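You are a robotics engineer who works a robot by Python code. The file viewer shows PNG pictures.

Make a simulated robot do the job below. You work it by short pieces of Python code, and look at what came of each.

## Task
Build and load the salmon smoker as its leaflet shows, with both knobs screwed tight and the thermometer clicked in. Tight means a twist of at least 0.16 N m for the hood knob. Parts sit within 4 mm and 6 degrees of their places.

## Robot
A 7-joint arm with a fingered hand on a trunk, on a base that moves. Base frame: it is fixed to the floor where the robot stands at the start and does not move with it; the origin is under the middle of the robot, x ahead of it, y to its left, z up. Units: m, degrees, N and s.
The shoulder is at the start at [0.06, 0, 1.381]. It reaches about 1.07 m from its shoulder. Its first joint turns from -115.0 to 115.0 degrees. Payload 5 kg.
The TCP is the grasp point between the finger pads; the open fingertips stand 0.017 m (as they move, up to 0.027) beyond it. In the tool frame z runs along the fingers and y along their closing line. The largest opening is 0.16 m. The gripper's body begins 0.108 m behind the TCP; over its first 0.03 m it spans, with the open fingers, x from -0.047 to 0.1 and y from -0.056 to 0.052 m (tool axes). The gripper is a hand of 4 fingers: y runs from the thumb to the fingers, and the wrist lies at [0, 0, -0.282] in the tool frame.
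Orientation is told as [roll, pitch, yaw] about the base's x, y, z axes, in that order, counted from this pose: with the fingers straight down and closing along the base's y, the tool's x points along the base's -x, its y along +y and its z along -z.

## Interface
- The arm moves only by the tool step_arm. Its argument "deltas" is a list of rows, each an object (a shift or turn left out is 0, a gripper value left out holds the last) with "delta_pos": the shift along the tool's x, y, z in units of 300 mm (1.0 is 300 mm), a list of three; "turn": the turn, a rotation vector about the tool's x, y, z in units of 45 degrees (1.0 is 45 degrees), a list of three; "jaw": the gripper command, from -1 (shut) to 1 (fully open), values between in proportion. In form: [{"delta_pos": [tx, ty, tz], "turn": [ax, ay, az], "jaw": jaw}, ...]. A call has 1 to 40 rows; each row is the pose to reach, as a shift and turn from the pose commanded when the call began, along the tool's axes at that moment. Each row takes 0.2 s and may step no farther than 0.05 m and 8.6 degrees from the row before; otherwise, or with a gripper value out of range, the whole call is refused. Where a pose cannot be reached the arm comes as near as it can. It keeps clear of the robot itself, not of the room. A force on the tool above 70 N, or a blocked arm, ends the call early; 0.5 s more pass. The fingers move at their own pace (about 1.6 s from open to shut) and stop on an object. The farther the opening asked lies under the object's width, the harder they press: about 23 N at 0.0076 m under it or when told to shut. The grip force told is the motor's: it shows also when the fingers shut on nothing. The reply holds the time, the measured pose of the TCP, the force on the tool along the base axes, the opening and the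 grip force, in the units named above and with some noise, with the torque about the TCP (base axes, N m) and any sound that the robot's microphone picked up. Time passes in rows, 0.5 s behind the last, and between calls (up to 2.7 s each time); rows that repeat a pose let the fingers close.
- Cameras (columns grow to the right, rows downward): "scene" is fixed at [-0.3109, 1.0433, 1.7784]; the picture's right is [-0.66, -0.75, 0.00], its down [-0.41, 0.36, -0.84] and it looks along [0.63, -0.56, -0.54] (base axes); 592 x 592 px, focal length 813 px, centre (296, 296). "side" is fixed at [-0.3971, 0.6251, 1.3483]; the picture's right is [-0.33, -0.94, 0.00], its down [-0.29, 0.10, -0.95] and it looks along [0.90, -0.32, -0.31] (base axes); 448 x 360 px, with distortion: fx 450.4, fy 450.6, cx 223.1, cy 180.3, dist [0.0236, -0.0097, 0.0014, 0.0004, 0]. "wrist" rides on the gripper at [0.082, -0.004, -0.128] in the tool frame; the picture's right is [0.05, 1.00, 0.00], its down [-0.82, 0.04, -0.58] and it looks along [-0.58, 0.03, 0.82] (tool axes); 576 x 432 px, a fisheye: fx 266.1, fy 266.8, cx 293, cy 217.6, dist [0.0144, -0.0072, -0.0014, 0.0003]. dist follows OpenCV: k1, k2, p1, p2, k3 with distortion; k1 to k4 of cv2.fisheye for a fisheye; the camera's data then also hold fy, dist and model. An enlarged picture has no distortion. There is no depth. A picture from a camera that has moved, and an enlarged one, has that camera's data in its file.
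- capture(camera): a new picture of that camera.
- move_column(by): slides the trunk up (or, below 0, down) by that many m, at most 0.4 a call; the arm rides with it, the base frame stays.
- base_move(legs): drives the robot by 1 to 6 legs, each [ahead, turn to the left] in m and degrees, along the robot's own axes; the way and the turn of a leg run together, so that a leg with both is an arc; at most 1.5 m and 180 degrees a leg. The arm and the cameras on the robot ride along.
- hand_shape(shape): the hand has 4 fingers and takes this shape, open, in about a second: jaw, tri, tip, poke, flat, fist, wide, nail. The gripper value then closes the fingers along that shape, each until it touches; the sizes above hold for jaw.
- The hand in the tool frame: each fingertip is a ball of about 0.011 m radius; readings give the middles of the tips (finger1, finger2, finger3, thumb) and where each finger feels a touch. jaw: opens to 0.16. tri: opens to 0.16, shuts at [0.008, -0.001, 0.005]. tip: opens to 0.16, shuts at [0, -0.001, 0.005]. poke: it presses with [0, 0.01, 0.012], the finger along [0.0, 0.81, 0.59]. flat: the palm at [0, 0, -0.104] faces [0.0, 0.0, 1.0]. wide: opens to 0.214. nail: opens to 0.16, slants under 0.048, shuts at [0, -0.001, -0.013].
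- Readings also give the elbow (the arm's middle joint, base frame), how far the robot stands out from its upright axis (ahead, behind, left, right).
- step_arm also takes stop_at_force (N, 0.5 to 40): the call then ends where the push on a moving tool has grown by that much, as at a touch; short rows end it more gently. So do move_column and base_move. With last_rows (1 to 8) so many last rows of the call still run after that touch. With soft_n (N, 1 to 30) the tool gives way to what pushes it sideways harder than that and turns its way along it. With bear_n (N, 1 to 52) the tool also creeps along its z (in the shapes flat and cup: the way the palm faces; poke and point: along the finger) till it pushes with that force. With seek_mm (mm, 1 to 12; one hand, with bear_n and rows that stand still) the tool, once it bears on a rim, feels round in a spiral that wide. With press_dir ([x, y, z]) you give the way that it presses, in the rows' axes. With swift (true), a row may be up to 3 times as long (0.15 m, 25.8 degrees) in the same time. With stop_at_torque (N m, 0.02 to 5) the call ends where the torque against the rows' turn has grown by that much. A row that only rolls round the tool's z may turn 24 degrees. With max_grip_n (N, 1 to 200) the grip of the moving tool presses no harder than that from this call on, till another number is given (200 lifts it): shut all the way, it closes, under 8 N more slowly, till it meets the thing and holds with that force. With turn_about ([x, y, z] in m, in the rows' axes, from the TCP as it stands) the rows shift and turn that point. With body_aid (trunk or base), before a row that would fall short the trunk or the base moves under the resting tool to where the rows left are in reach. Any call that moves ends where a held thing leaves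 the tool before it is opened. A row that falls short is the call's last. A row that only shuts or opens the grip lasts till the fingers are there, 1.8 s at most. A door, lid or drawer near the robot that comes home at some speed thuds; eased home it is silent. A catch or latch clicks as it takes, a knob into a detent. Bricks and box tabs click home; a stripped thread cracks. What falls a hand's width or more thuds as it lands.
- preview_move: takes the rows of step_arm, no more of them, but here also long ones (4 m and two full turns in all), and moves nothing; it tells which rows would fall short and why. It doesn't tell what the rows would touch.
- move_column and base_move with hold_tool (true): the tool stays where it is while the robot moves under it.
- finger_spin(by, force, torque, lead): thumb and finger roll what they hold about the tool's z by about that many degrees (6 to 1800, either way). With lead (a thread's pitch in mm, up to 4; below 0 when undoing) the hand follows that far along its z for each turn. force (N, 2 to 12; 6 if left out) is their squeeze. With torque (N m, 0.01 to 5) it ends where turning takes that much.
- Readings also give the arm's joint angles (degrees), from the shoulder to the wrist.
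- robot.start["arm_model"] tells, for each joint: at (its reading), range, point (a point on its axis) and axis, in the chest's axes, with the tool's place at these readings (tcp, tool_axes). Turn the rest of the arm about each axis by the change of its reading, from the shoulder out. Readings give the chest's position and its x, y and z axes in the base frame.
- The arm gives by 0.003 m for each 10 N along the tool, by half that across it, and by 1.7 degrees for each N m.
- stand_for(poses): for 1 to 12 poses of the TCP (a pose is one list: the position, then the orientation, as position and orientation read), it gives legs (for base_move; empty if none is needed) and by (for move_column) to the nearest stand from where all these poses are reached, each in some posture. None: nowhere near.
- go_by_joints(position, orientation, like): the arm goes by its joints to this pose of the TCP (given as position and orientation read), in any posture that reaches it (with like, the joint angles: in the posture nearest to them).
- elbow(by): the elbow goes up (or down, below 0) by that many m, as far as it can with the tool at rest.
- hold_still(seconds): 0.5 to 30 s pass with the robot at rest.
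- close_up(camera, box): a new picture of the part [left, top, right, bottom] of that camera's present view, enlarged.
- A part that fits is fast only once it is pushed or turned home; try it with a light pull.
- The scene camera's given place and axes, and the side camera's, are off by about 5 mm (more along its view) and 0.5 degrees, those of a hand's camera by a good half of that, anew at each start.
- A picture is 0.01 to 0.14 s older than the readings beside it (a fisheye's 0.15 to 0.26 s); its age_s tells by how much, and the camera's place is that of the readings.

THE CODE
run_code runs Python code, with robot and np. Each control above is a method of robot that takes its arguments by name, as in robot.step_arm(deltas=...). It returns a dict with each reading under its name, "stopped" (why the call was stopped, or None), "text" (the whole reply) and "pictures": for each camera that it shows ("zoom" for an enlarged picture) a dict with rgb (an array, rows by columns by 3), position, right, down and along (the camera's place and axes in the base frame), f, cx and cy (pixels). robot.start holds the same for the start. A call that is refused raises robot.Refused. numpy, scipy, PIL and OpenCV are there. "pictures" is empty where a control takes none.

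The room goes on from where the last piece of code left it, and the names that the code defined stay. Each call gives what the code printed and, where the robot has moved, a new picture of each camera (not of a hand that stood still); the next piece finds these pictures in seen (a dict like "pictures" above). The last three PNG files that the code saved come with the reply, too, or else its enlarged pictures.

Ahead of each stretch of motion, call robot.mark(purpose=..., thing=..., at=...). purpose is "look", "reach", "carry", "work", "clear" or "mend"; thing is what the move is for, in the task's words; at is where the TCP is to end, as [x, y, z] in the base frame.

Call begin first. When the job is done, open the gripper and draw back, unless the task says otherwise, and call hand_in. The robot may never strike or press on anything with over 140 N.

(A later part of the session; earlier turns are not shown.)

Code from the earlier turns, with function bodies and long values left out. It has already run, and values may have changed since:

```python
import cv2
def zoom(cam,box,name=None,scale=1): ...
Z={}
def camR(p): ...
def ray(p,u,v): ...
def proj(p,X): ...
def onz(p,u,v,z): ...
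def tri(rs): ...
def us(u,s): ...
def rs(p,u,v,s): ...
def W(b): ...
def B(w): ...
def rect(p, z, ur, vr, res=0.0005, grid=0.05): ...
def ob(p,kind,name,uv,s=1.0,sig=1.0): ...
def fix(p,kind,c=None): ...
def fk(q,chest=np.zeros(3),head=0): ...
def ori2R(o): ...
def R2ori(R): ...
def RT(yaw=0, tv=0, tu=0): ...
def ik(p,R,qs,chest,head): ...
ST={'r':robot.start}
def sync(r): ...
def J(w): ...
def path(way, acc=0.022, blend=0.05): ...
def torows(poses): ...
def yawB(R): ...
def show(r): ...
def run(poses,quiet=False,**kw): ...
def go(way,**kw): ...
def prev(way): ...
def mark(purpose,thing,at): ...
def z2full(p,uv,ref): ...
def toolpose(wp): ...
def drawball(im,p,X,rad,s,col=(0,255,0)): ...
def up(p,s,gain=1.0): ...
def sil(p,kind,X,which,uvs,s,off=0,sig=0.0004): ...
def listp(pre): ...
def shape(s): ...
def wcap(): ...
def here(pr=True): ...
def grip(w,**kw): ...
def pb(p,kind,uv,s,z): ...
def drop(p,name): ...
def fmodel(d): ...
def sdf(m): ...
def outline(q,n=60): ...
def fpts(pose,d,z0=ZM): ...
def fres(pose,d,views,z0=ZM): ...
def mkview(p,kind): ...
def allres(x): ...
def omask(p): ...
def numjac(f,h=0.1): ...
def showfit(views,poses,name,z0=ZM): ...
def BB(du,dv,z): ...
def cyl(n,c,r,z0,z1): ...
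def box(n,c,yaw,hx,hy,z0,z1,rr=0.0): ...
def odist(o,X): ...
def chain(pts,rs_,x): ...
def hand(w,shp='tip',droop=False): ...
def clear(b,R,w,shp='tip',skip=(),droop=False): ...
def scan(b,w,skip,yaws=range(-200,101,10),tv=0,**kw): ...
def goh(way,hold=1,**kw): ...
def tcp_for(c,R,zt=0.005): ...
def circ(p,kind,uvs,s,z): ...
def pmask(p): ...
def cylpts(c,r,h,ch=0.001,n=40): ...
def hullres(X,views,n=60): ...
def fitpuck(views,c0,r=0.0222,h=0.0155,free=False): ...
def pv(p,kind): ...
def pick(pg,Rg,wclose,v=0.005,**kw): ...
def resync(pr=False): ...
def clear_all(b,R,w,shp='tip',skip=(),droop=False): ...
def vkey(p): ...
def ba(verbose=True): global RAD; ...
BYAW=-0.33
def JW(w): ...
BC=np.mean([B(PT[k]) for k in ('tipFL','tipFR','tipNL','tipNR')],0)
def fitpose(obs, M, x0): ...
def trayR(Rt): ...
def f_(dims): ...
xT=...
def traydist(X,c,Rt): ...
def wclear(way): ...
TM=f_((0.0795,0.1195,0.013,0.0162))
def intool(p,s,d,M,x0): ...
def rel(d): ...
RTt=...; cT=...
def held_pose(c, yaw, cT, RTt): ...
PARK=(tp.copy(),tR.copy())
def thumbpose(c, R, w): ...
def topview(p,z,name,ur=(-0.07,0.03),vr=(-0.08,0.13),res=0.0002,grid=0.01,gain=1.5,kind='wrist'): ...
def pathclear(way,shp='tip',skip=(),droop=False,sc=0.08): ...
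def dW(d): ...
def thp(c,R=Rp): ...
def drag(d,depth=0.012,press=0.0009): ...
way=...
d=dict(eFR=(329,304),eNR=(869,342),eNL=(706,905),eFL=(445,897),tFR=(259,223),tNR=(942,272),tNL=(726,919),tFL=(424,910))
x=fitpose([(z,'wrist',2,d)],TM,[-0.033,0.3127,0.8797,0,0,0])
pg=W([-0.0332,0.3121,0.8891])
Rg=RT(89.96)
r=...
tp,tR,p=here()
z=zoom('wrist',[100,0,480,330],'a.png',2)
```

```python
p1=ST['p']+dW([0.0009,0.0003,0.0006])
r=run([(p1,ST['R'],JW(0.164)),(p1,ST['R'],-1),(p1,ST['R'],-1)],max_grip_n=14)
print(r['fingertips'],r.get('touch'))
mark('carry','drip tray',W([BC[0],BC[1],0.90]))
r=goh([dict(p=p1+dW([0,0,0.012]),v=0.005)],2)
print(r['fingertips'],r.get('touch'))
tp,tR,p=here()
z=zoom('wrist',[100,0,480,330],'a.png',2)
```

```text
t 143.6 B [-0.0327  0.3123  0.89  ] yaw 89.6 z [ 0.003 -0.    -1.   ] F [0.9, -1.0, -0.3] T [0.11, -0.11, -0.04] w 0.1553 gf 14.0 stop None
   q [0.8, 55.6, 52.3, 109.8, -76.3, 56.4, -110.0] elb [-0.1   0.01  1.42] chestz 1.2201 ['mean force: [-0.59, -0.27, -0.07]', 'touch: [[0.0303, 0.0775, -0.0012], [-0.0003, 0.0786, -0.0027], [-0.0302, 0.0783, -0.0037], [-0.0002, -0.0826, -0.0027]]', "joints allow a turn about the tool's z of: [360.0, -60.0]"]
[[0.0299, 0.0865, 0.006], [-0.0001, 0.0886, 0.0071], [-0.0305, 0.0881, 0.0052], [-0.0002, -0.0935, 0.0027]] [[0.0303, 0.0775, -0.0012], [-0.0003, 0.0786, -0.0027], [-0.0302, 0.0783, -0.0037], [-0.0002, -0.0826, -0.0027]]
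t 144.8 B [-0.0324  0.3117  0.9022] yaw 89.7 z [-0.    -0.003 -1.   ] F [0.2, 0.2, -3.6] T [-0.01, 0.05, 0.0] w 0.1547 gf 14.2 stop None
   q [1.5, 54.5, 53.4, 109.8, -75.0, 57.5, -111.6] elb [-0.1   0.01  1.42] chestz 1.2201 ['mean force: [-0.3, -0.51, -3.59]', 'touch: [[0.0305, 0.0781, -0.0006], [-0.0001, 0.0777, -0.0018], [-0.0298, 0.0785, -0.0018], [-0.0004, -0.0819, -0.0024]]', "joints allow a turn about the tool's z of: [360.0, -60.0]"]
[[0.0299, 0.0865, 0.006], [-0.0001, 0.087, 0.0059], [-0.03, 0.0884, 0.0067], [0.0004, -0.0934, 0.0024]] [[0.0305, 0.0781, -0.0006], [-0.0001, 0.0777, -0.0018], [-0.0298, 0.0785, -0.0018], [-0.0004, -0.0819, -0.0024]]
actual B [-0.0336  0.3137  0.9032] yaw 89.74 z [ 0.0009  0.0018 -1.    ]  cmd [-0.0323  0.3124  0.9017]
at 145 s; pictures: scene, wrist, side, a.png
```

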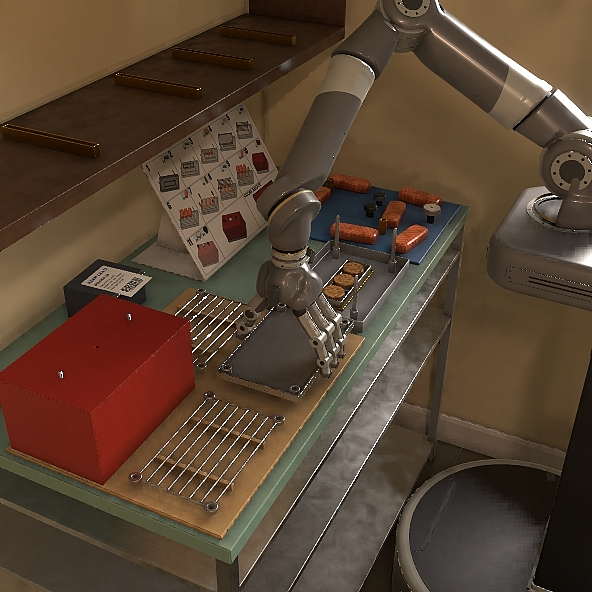

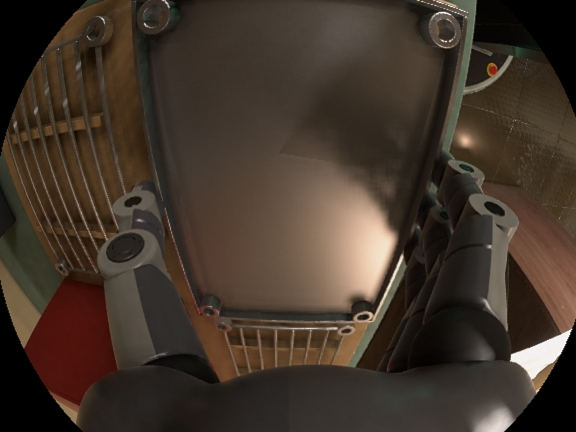

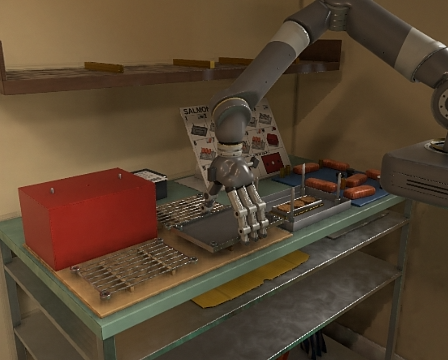

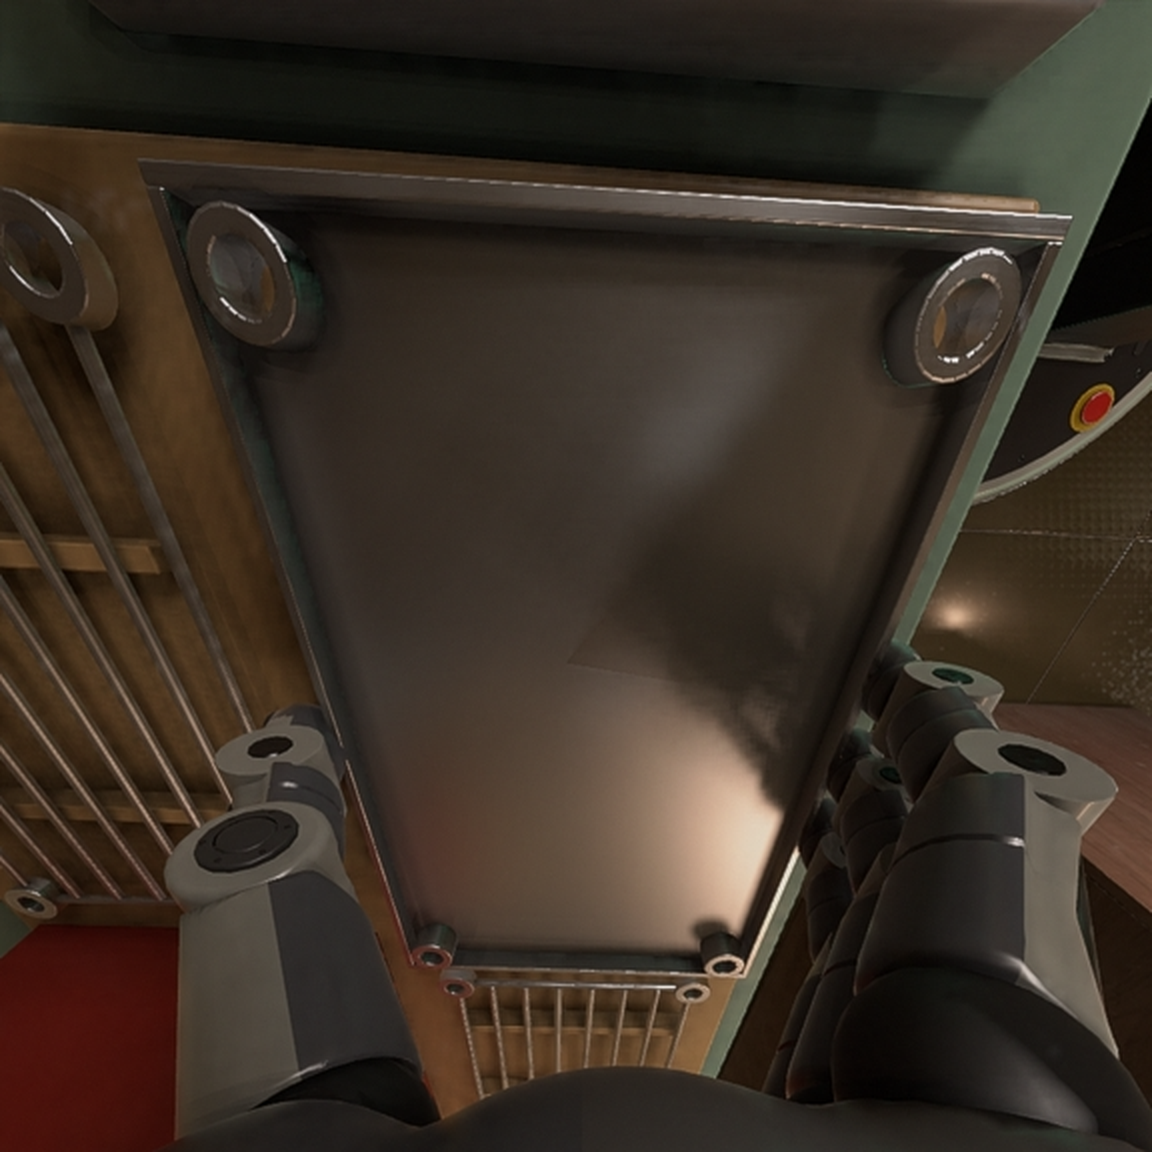

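```python
d=dict(eFR=(243,273),eNR=(967,315),eNL=(724,965),eFL=(431,957),tFR=(139,158),tNR=(1072,217),tNL=(747,976),tFL=(411,967))
c1,R1,x1=intool(z,2,d,TM,[-0.033,0.3127,0.89,0,0,0]); print(c1,np.degrees(x1[3:]))
def track(p0,p1,d,s=2,hw=14):
    g0=cv2.cvtColor(cv2.resize(p0['rgb'],None,fx=s,fy=s,interpolation=cv2.INTER_CUBIC),cv2.COLOR_RGB2GRAY); g1=cv2.cvtColor(cv2.resize(p1['rgb'],None,fx=s,fy=s,interpolation=cv2.INTER_CUBIC),cv2.COLOR_RGB2GRAY)
    P0=np.array(list(d.values()),np.float32)
    P1,st,er=cv2.calcOpticalFlowPyrLK(g0,g1,P0.reshape(-1,1,2),None,winSize=(2*hw*s+1,2*hw*s+1),maxLevel=1)
    return {k:tuple(P1[i,0]) for i,k in enumerate(d)}
z0=z; d0=d
r=robot.hold_still(seconds=1.0); ST['r']=r; print(r['text'])
z=zoom('wrist',[100,0,480,330],'a.png',2)
d2=track(z0,z,d0); print({k:np.round(np.array(d2[k])-d0[k],1) for k in d0})
```

```text
res mm [ 0.   0.1 -0.1  0.1  0.4  0.1  0.8  0.1  0.  -0.2 -0.  -0.2 -0.6 -0.  -0.5 -0.1]
[-0.0002 -0.0014  0.0102] [-1.134   0.34   -0.0258]
clock: 145.8
position: [0.582, 0.2587, 0.9022]
orientation: [0.0, 0.2, 112.3]
contact_force: [-0.3, 0.1, -3.7]
mean force: [-0.31, -0.07, -3.48]
ft_torque: [-0.03, 0.0, -0.02]
grip_width: 0.1546
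gripper_force: 14.6
shape: wide
fingertips: [[0.0299, 0.0865, 0.006], [-0.0002, 0.0879, 0.006], [-0.03, 0.0884, 0.0067], [0.0004, -0.0934, 0.0024]]
touch: [[0.0304, 0.0779, -0.0001], [0.0004, 0.0782, -0.0017], [-0.0302, 0.0777, -0.0011], [0.0001, -0.0822, -0.0021]]
joint angles: [1.5, 54.5, 53.4, 109.8, -75.0, 57.5, -111.6]
elbow: [0.6335, -0.0484, 1.4223]
trunk travel left (down, up): [-0.829, 0.161]
robot x, y, heading: [0.2814, -0.2158, 21.5]
stands out: [0.56, 0.302, 0.389, 0.345]
chest position: [0.281, -0.2119, 1.2201]
chest axes: [[0.9315, 0.3638, -0.0002], [-0.3638, 0.9315, -0.0003], [0.0001, 0.0003, 1.0]]
{'eFR': array([-0. , -0.2]), 'eNR': array([ 0.2, -0.2]), 'eNL': array([-0.1,  0. ]), 'eFL': array([ 0.1, -0. ]), 'tFR': array([ 1.5, -0.4]), 'tNR': array([1.3, 0.1]), 'tNL': array([0.3, 0.1]), 'tFL': array([-0.1, -0.1])}
at 146 s; pictures: scene, wrist, side, a.png
```

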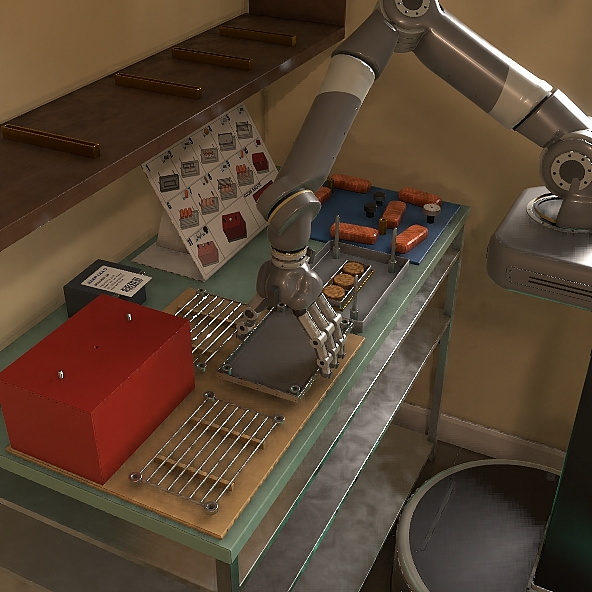

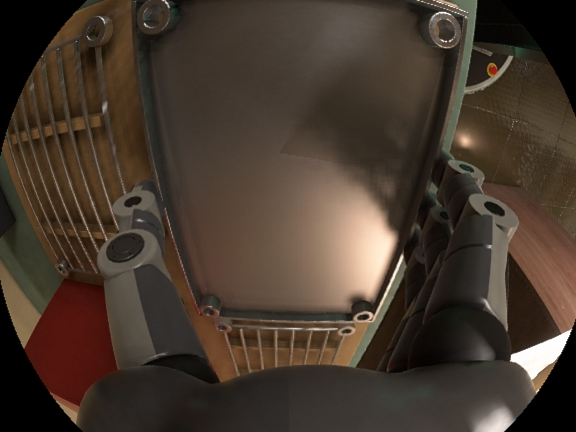

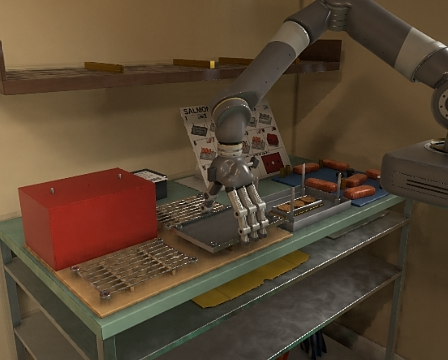

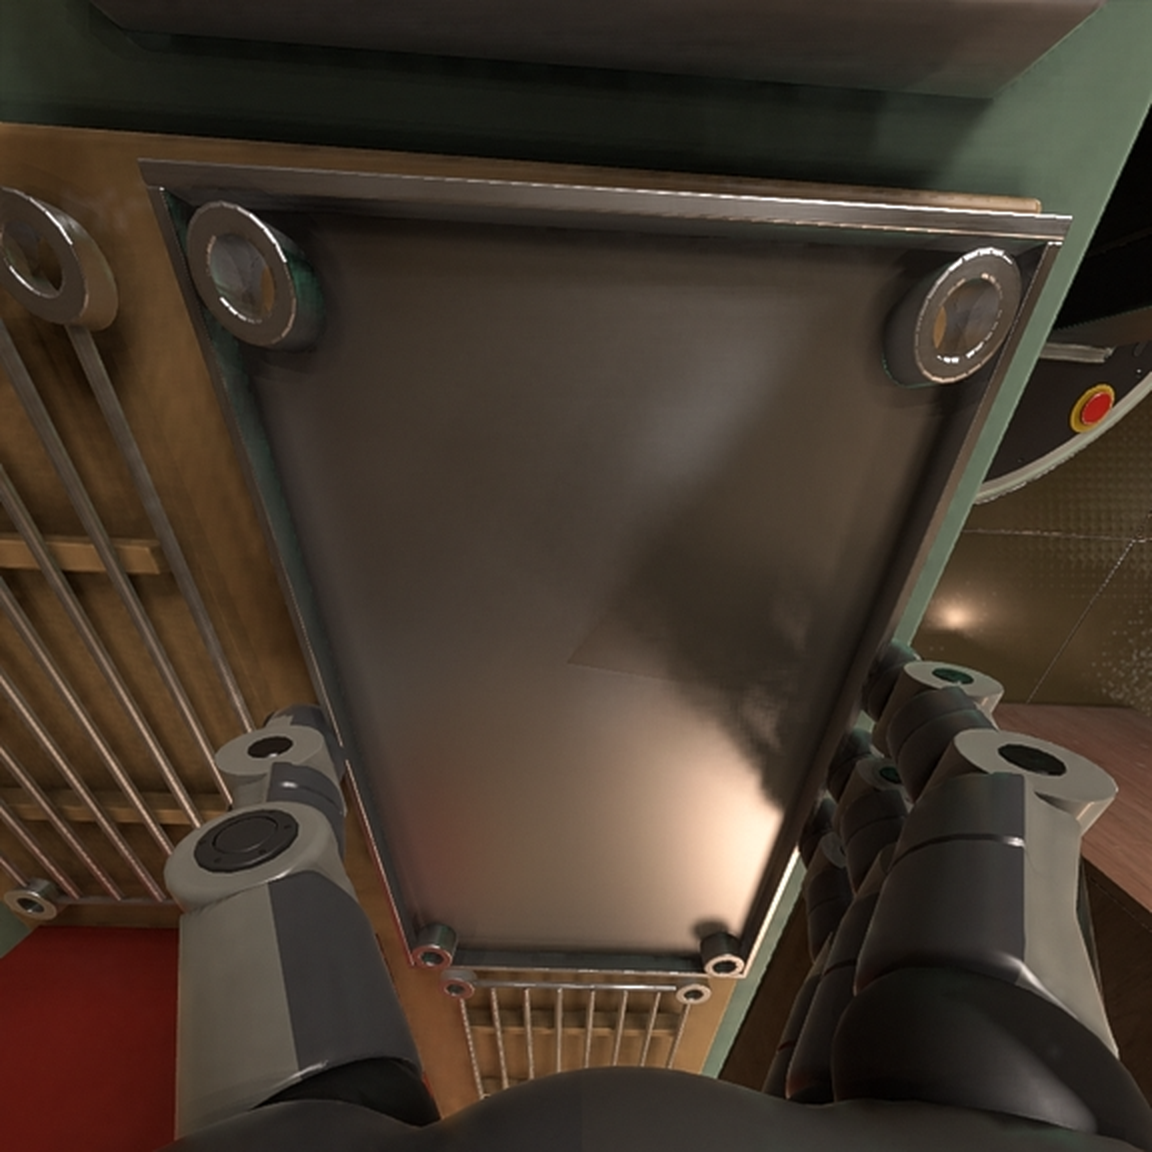

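```python
cT,RTt=c1,R1
def hp(c,yaw=BYAW): 
    p,R=held_pose(np.array(c),yaw,cT,RTt); return dict(p=p,R=R)
way=[dict(**hp([-0.031,0.305,0.995],-0.1),v=0.028,b=0.04),dict(**hp([BC[0],BC[1],0.992]),v=0.03,b=0.012),dict(**hp([BC[0],BC[1],0.978]),v=0.008)]
for p_,R_,j in path(way): print(B(p_+R_@cT),end=' ')
r=goh(way,1)
tp,tR,p=here(); print(r['fingertips'],r.get('touch'))
z=zoom('wrist',[100,0,480,330],'a.png',2)
d2=track(z0,z,d0); print({k:np.round(np.array(d2[k])-d0[k],1) for k in d0})
print('tray',B(tp+tR@cT))
zs=zoom('scene',[260,195,420,355],'b.png',2); zd=zoom('side',[230,140,370,252],'c.png',2.5)
```

```text
[-0.0309  0.311   0.9132] [-0.031   0.309   0.9407] [-0.0309  0.3057  0.968 ] [-0.0305  0.2891  0.9896] [-0.0297  0.2604  0.9945] [-0.0288  0.2308  0.9942] [-0.028   0.2013  0.9939] [-0.0271  0.1718  0.9936] [-0.0262  0.1423  0.9932] [-0.0254  0.1128  0.9929] [-0.0245  0.0832  0.9926] [-0.0237  0.0542  0.9923] [-0.0231  0.0345  0.9914] [-0.0229  0.0284  0.9852] [-0.0229  0.0276  0.978 ] t 149.2 B [-0.0255  0.0269  0.9874] yaw 89.3 z [ 0.002  0.023 -1.   ] F [0.0, 0.3, -4.1] T [-0.02, -0.01, -0.01] w 0.1542 gf 14.4 stop None
   q [53.3, 39.2, 69.2, 128.6, -65.5, 55.7, -145.6] elb [-0.25 -0.19  1.51] chestz 1.22 ['touch: [[0.03, 0.0767, 0.0013], [0.0004, 0.0774, -0.0021], [-0.03, 0.078, -0.0014], [0.0002, -0.0812, -0.0032]]', "joints allow a turn about the tool's z of: [360.0, -30.0]"]
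actual B [-0.0248  0.0272  0.9887] yaw 89.38 z [ 0.0029  0.0242 -0.9997]  cmd [-0.0243  0.0272  0.9881]
[[0.0301, 0.0859, 0.0059], [-0.0005, 0.0871, 0.0068], [-0.0298, 0.087, 0.0071], [0.0004, -0.0934, 0.0024]] [[0.03, 0.0767, 0.0013], [0.0004, 0.0774, -0.0021], [-0.03, 0.078, -0.0014], [0.0002, -0.0812, -0.0032]]
{'eFR': array([-3.5, -0.1]), 'eNR': array([-16.4,   8.5]), 'eNL': array([-1.6,  0.9]), 'eFL': array([-2.5,  3.1]), 'tFR': array([ 2., 15.]), 'tNR': array([-10.2,   2.4]), 'tNL': array([-1.9,  0.8]), 'tFL': array([-2.1,  2.9])}
tray [-0.0234  0.0277  0.9785]
at 149 s; pictures: scene, wrist, side, a.png, b.png, c.png
```

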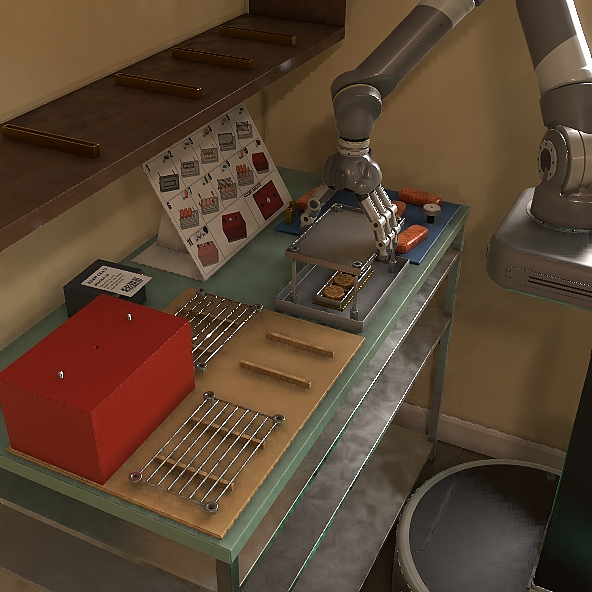

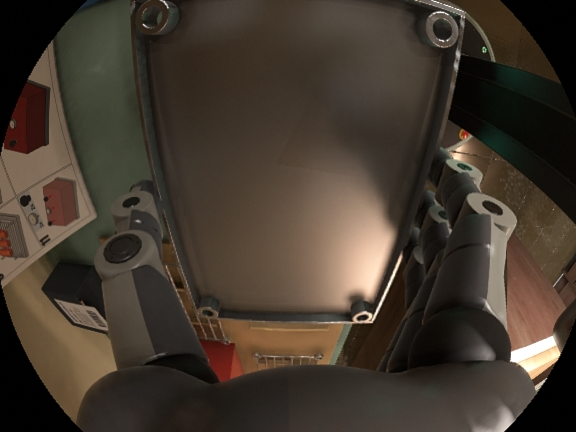

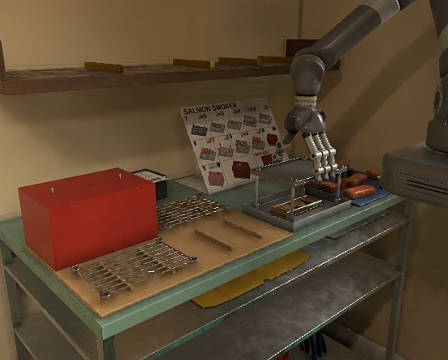

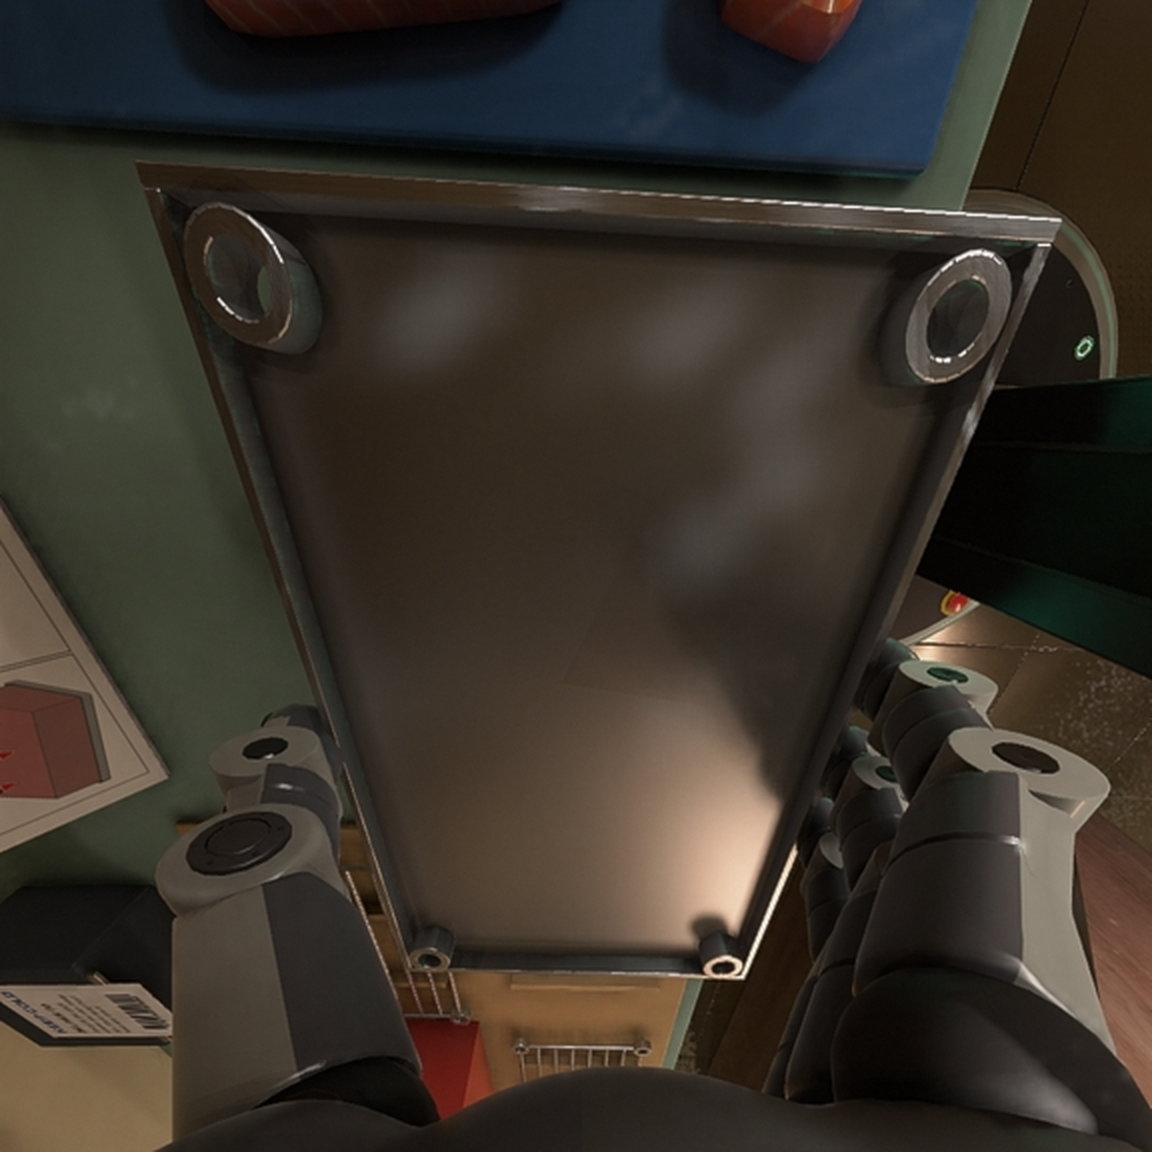

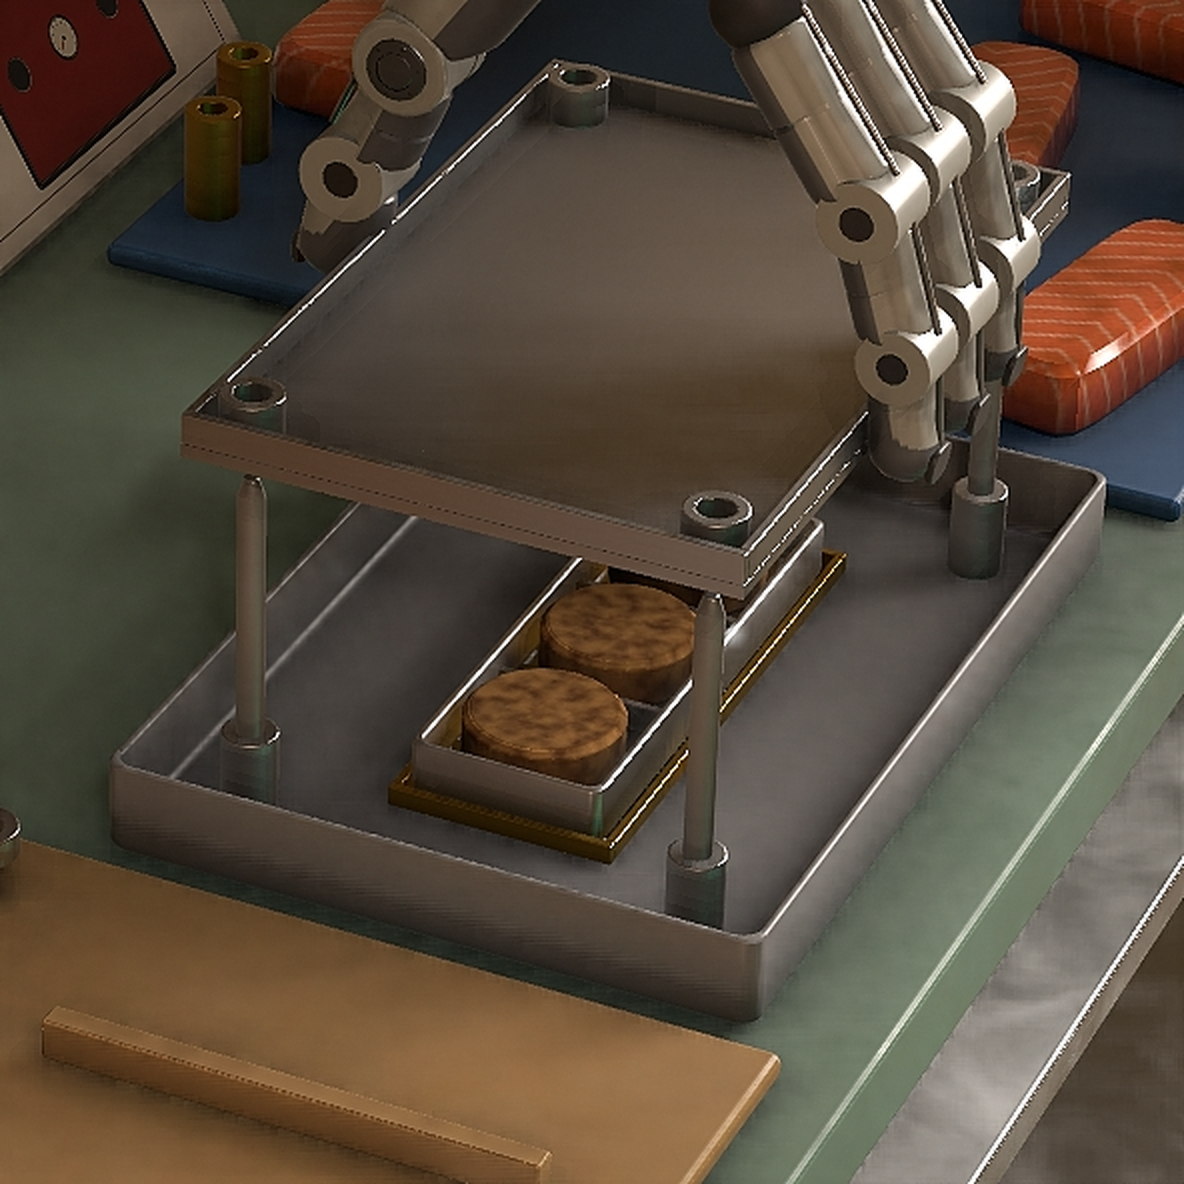

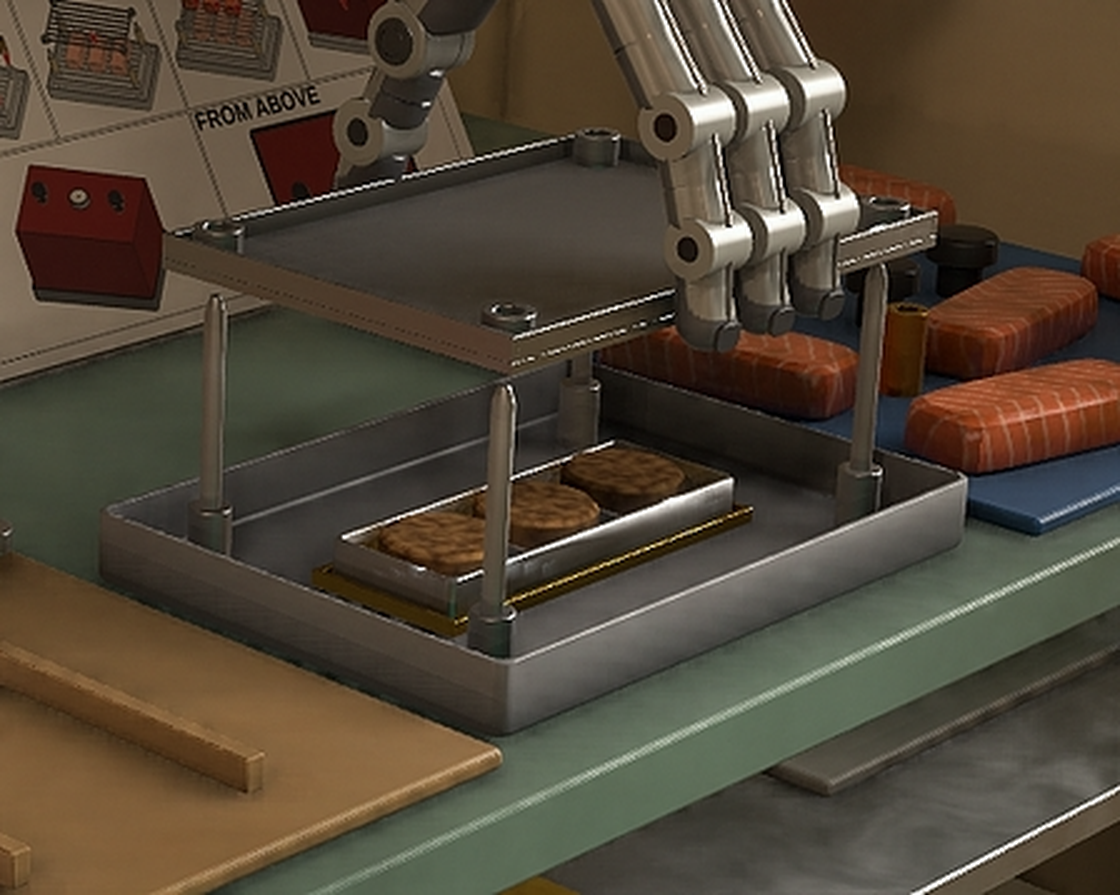

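```python
d=dict(eFR=(238,274),eNR=(957,317),eNL=(722,966),eFL=(429,959),tFR=(135,161),tNR=(1061,219),tNL=(745,977),tFL=(409,970))
cT,RTt,x1=intool(z,2,d,TM,[-0.023,0.0276,0.978,0,0,0]); print(cT,x1[:3],np.degrees(x1[3:]))
x2=fitpose([(zs,'scene',2,dict(eFL=(254,392),eNL=(716,508),eFR=(580,77))),(zd,'side',2.5,dict(eFL=(221,229),eNL=(509,313),eFR=(597,136),eNR=(886,205)))],TM,x1); print(x2[:3],np.degrees(x2[3:]))
for n,u1,u2 in [('FL',(252,478),(217,297)),('NL',(713,594),(505,385))]:
    print(n,B(tri([ray(fix(zs,'scene'),*us(np.array(u1,float),2)),ray(fix(zd,'side'),*us(np.array(u2,float),2.5))])[0]))
for n,u1,u2 in [('eFL',(254,392),(221,229)),('eNL',(716,508),(509,313))]:
    print(n,B(tri([ray(fix(zs,'scene'),*us(np.array(u1,float),2)),ray(fix(zd,'side'),*us(np.array(u2,float),2.5))])[0]))
```

```text
res mm [ 0.1  0.3  0.  -0.   0.5  0.1  0.6  0.2 -0.1 -0.2 -0.1 -0.1 -0.4 -0.  -0.7 -0.3]
[-0.0005 -0.0024  0.0101] [-0.0224  0.0279  0.9786] [ 0.5073 -0.0261 -0.323 ]
res mm [-0.1  0.2 -0.1  0.1 -0.2  0.5  0.1 -0.3  0.3  0.   0.7 -0.3 -0.4 -0.1]
[-0.0222  0.0259  0.9762] [ 0.6979  0.0367 -0.4653]
FL [0.0441 0.1328 0.9686]
NL [-0.0885  0.1345  0.9697]
eFL [0.0447 0.1309 0.9934]
eNL [-0.0874  0.1328  0.994 ]
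at 149 s; pictures: none, as the robot has not moved
```

```python
resync()
c=np.array([BC[0],BC[1]+0.0006])
way=[dict(**hp([*c,0.973]),v=0.004,b=0),dict(**hp([*c,0.958]),v=0.004,b=0),dict(**hp([*c,0.8965]),v=0.005)]
r=go(way,stop_at_force=5)
tp,tR,p=here(); print(r['fingertips'],r.get('touch')); print('tray',B(tp+tR@cT))
z=zoom('wrist',[100,0,480,330],'a.png',2)
zs=zoom('scene',[260,195,420,355],'b.png',2); zd=zoom('side',[230,140,370,252],'c.png',2.5)
```

```text
t 153.2 B [-0.0248  0.0282  0.9047] yaw 89.2 z [ 0.005  0.014 -1.   ] F [-0.5, -0.5, -4.1] T [-0.04, 0.01, 0.01] w 0.1557 gf 14.1 stop None
   q [42.9, 46.1, 55.5, 128.9, -76.4, 46.8, -133.0] elb [-0.2  -0.19  1.47] chestz 1.22 ['touch: [[0.0297, 0.0771, 0.0008], [-0.0003, 0.0772, -0.0007], [-0.03, 0.0774, -0.0009], [-0.0002, -0.083, -0.0005]]', "joints allow a turn about the tool's z of: [360.0, -40.0]"]
actual B [-0.0237  0.0274  0.905 ] yaw 89.35 z [ 0.0055  0.0162 -0.9999]  cmd [-0.0254  0.0276  0.9066]
[[0.0303, 0.0847, 0.0066], [-0.0002, 0.0855, 0.0071], [-0.0298, 0.087, 0.0071], [0.0005, -0.0934, 0.0032]] [[0.0297, 0.0771, 0.0008], [-0.0003, 0.0772, -0.0007], [-0.03, 0.0774, -0.0009], [-0.0002, -0.083, -0.0005]]
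tray [-0.0212  0.028   0.8949]
at 153 s; pictures: scene, wrist, side, a.png, b.png, c.png
```

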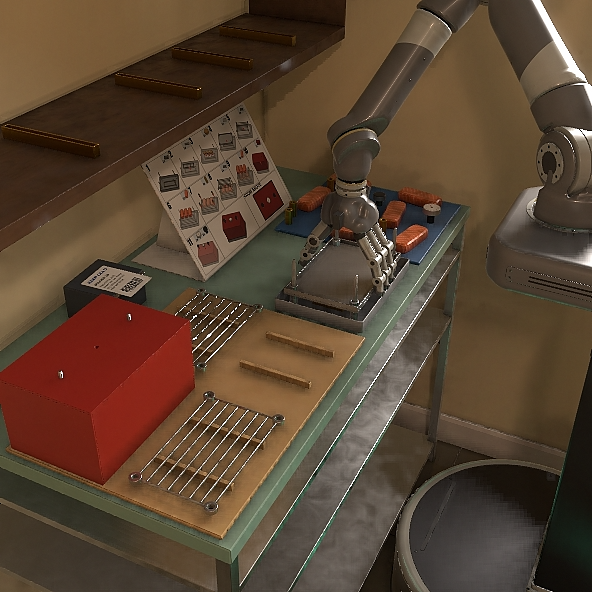

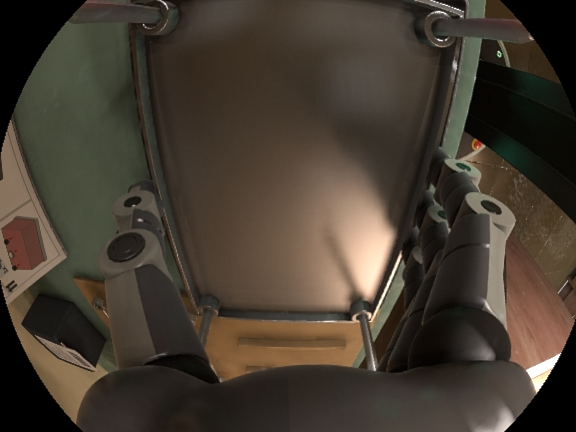

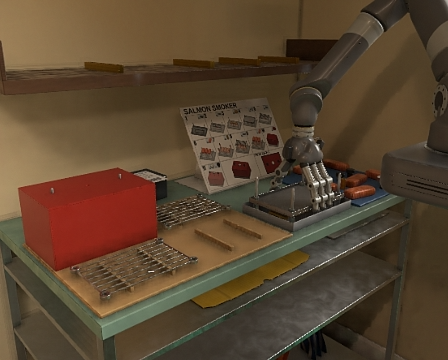

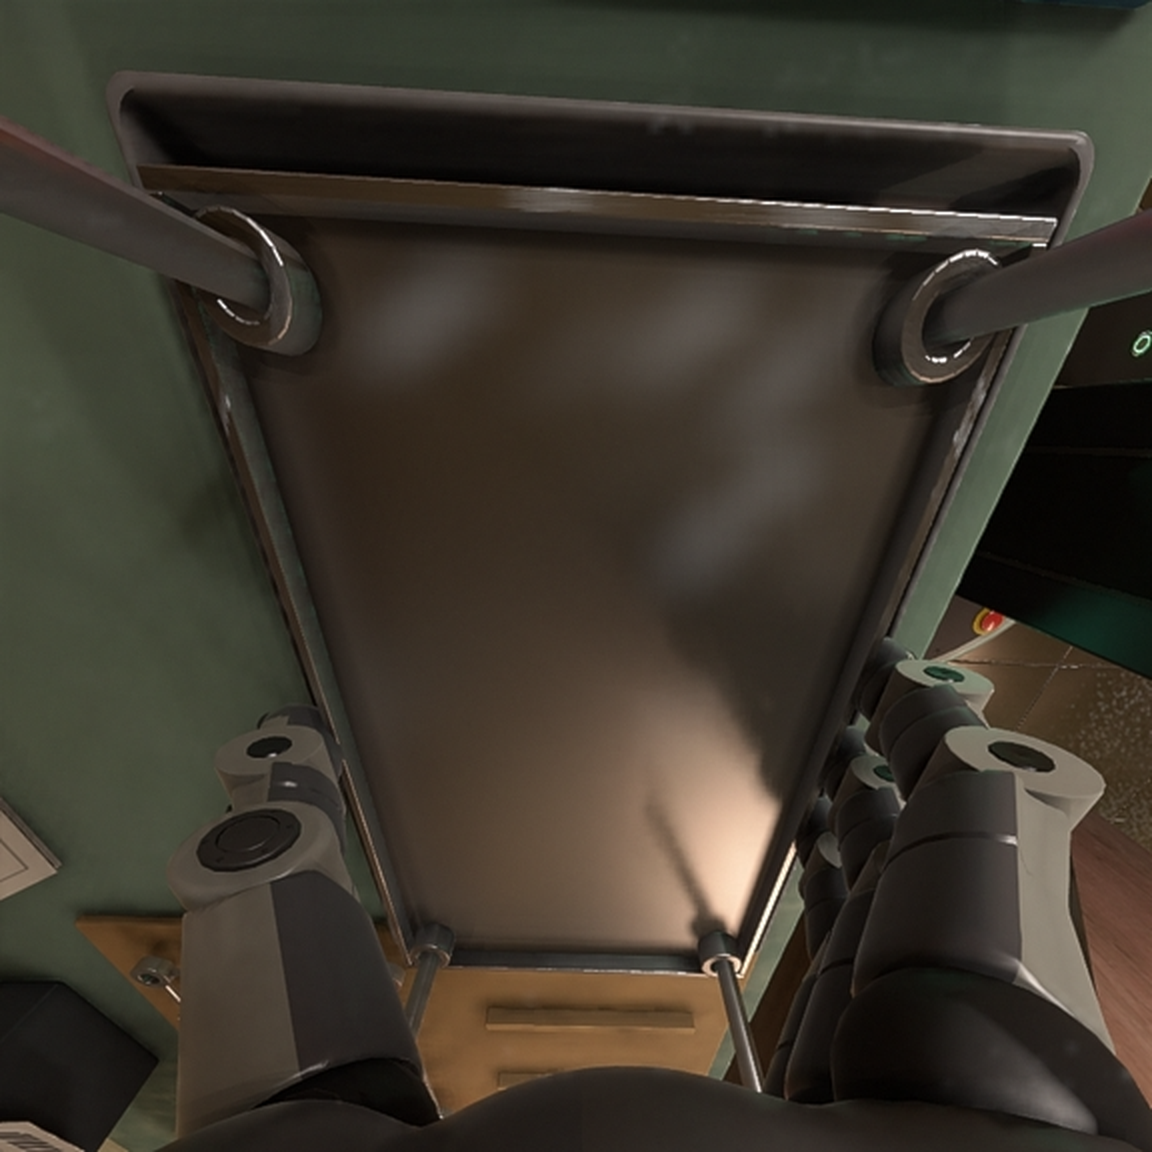

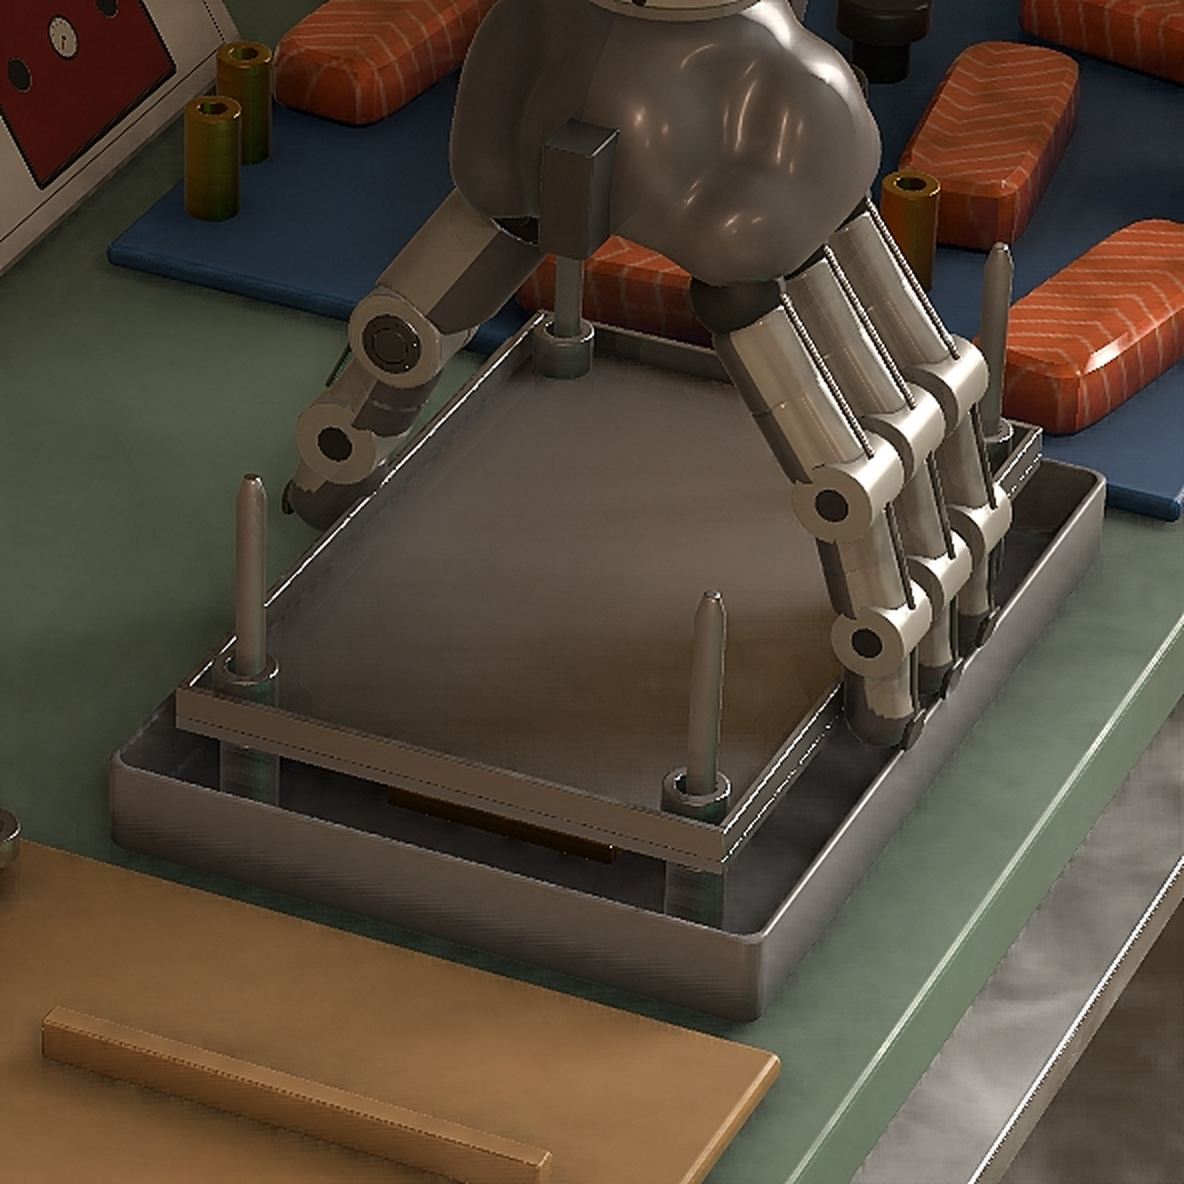

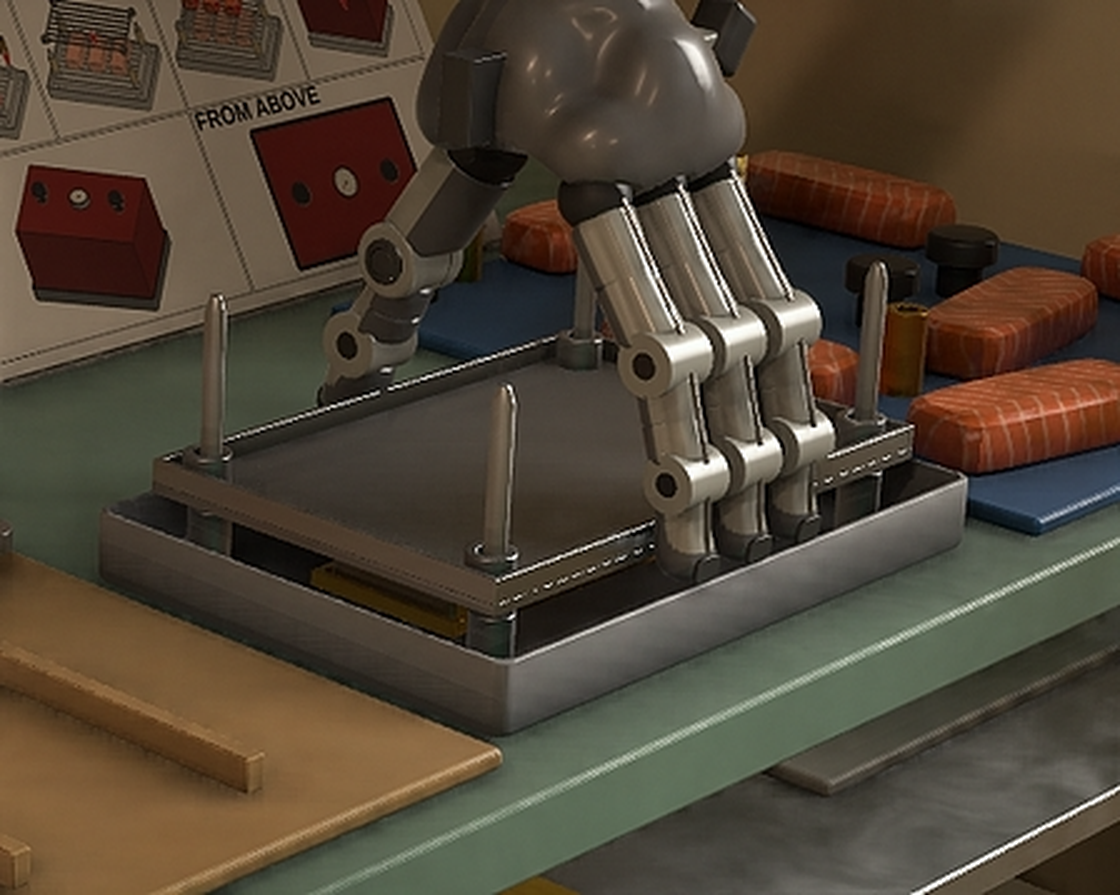

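```python
box('hood',(0.169,0.582),0,0.0895,0.129,0.868,1.012)
mark('clear','drip tray',ST['p']+dW([0,0,0.09]))
r=run([(ST['p']+dW([0.001,0,0.0008]),ST['R'],JW(0.166))]*2)
print(r.get('touch'))
resync()
Rg=RT(89.7)
way=[dict(p=W([-0.0235,0.03,1.005]),R=Rg,v=0.035,b=0.035),dict(p=W([-0.033,0.38,1.0]),jaw=JW(0.148),b=0.05),dict(p=W([-0.032,0.583,0.975]),b=0.04),dict(p=W([-0.031,0.583,0.925]),v=0.02)]
ok=pathclear(way,'wide',sc=0.107)
if ok>0.008 and not r.get('touch'):
    mark('reach','rack',W([-0.03,0.583,0.886]))
    r=goh(way,1)
    tp,tR,p=here()
    z=zoom('wrist',[100,0,480,330],'a.png',2)
    zs=zoom('scene',[260,195,420,355],'b.png',2); zd=zoom('side',[230,140,370,252],'c.png',2.5)
```

```text
t 154.1 B [-0.025   0.0264  0.9072] yaw 89.3 z [ 0.005  0.014 -1.   ] F [0.4, 0.3, 0.3] T [0.01, 0.0, 0.0] w 0.1589 gf 0.1 stop None
   q [43.0, 46.0, 55.6, 128.8, -76.3, 46.9, -133.2] elb [-0.2  -0.19  1.47] chestz 1.22 ["joints allow a turn about the tool's z of: [360.0, -40.0]"]
None
path clearance 10.9 mm hood row 17
t 158.5 B [-0.0297  0.5826  0.9233] yaw 89.6 z [ 0.003 -0.004 -1.   ] F [-0.1, 0.2, 0.5] T [0.02, 0.01, -0.01] w 0.1475 gf 0.1 stop None
   q [-34.3, 71.1, 50.4, 59.8, -75.1, 82.0, -124.4] elb [-0.14  0.22  1.32] chestz 1.2206 ["joints allow a turn about the tool's z of: [360.0, -40.0]"]
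actual B [-0.0285  0.5828  0.9229] yaw 89.67 z [ 0.0037 -0.0018 -1.    ]  cmd [-0.031  0.583  0.925]
at 159 s; pictures: scene, wrist, side, a.png, b.png, c.png
```

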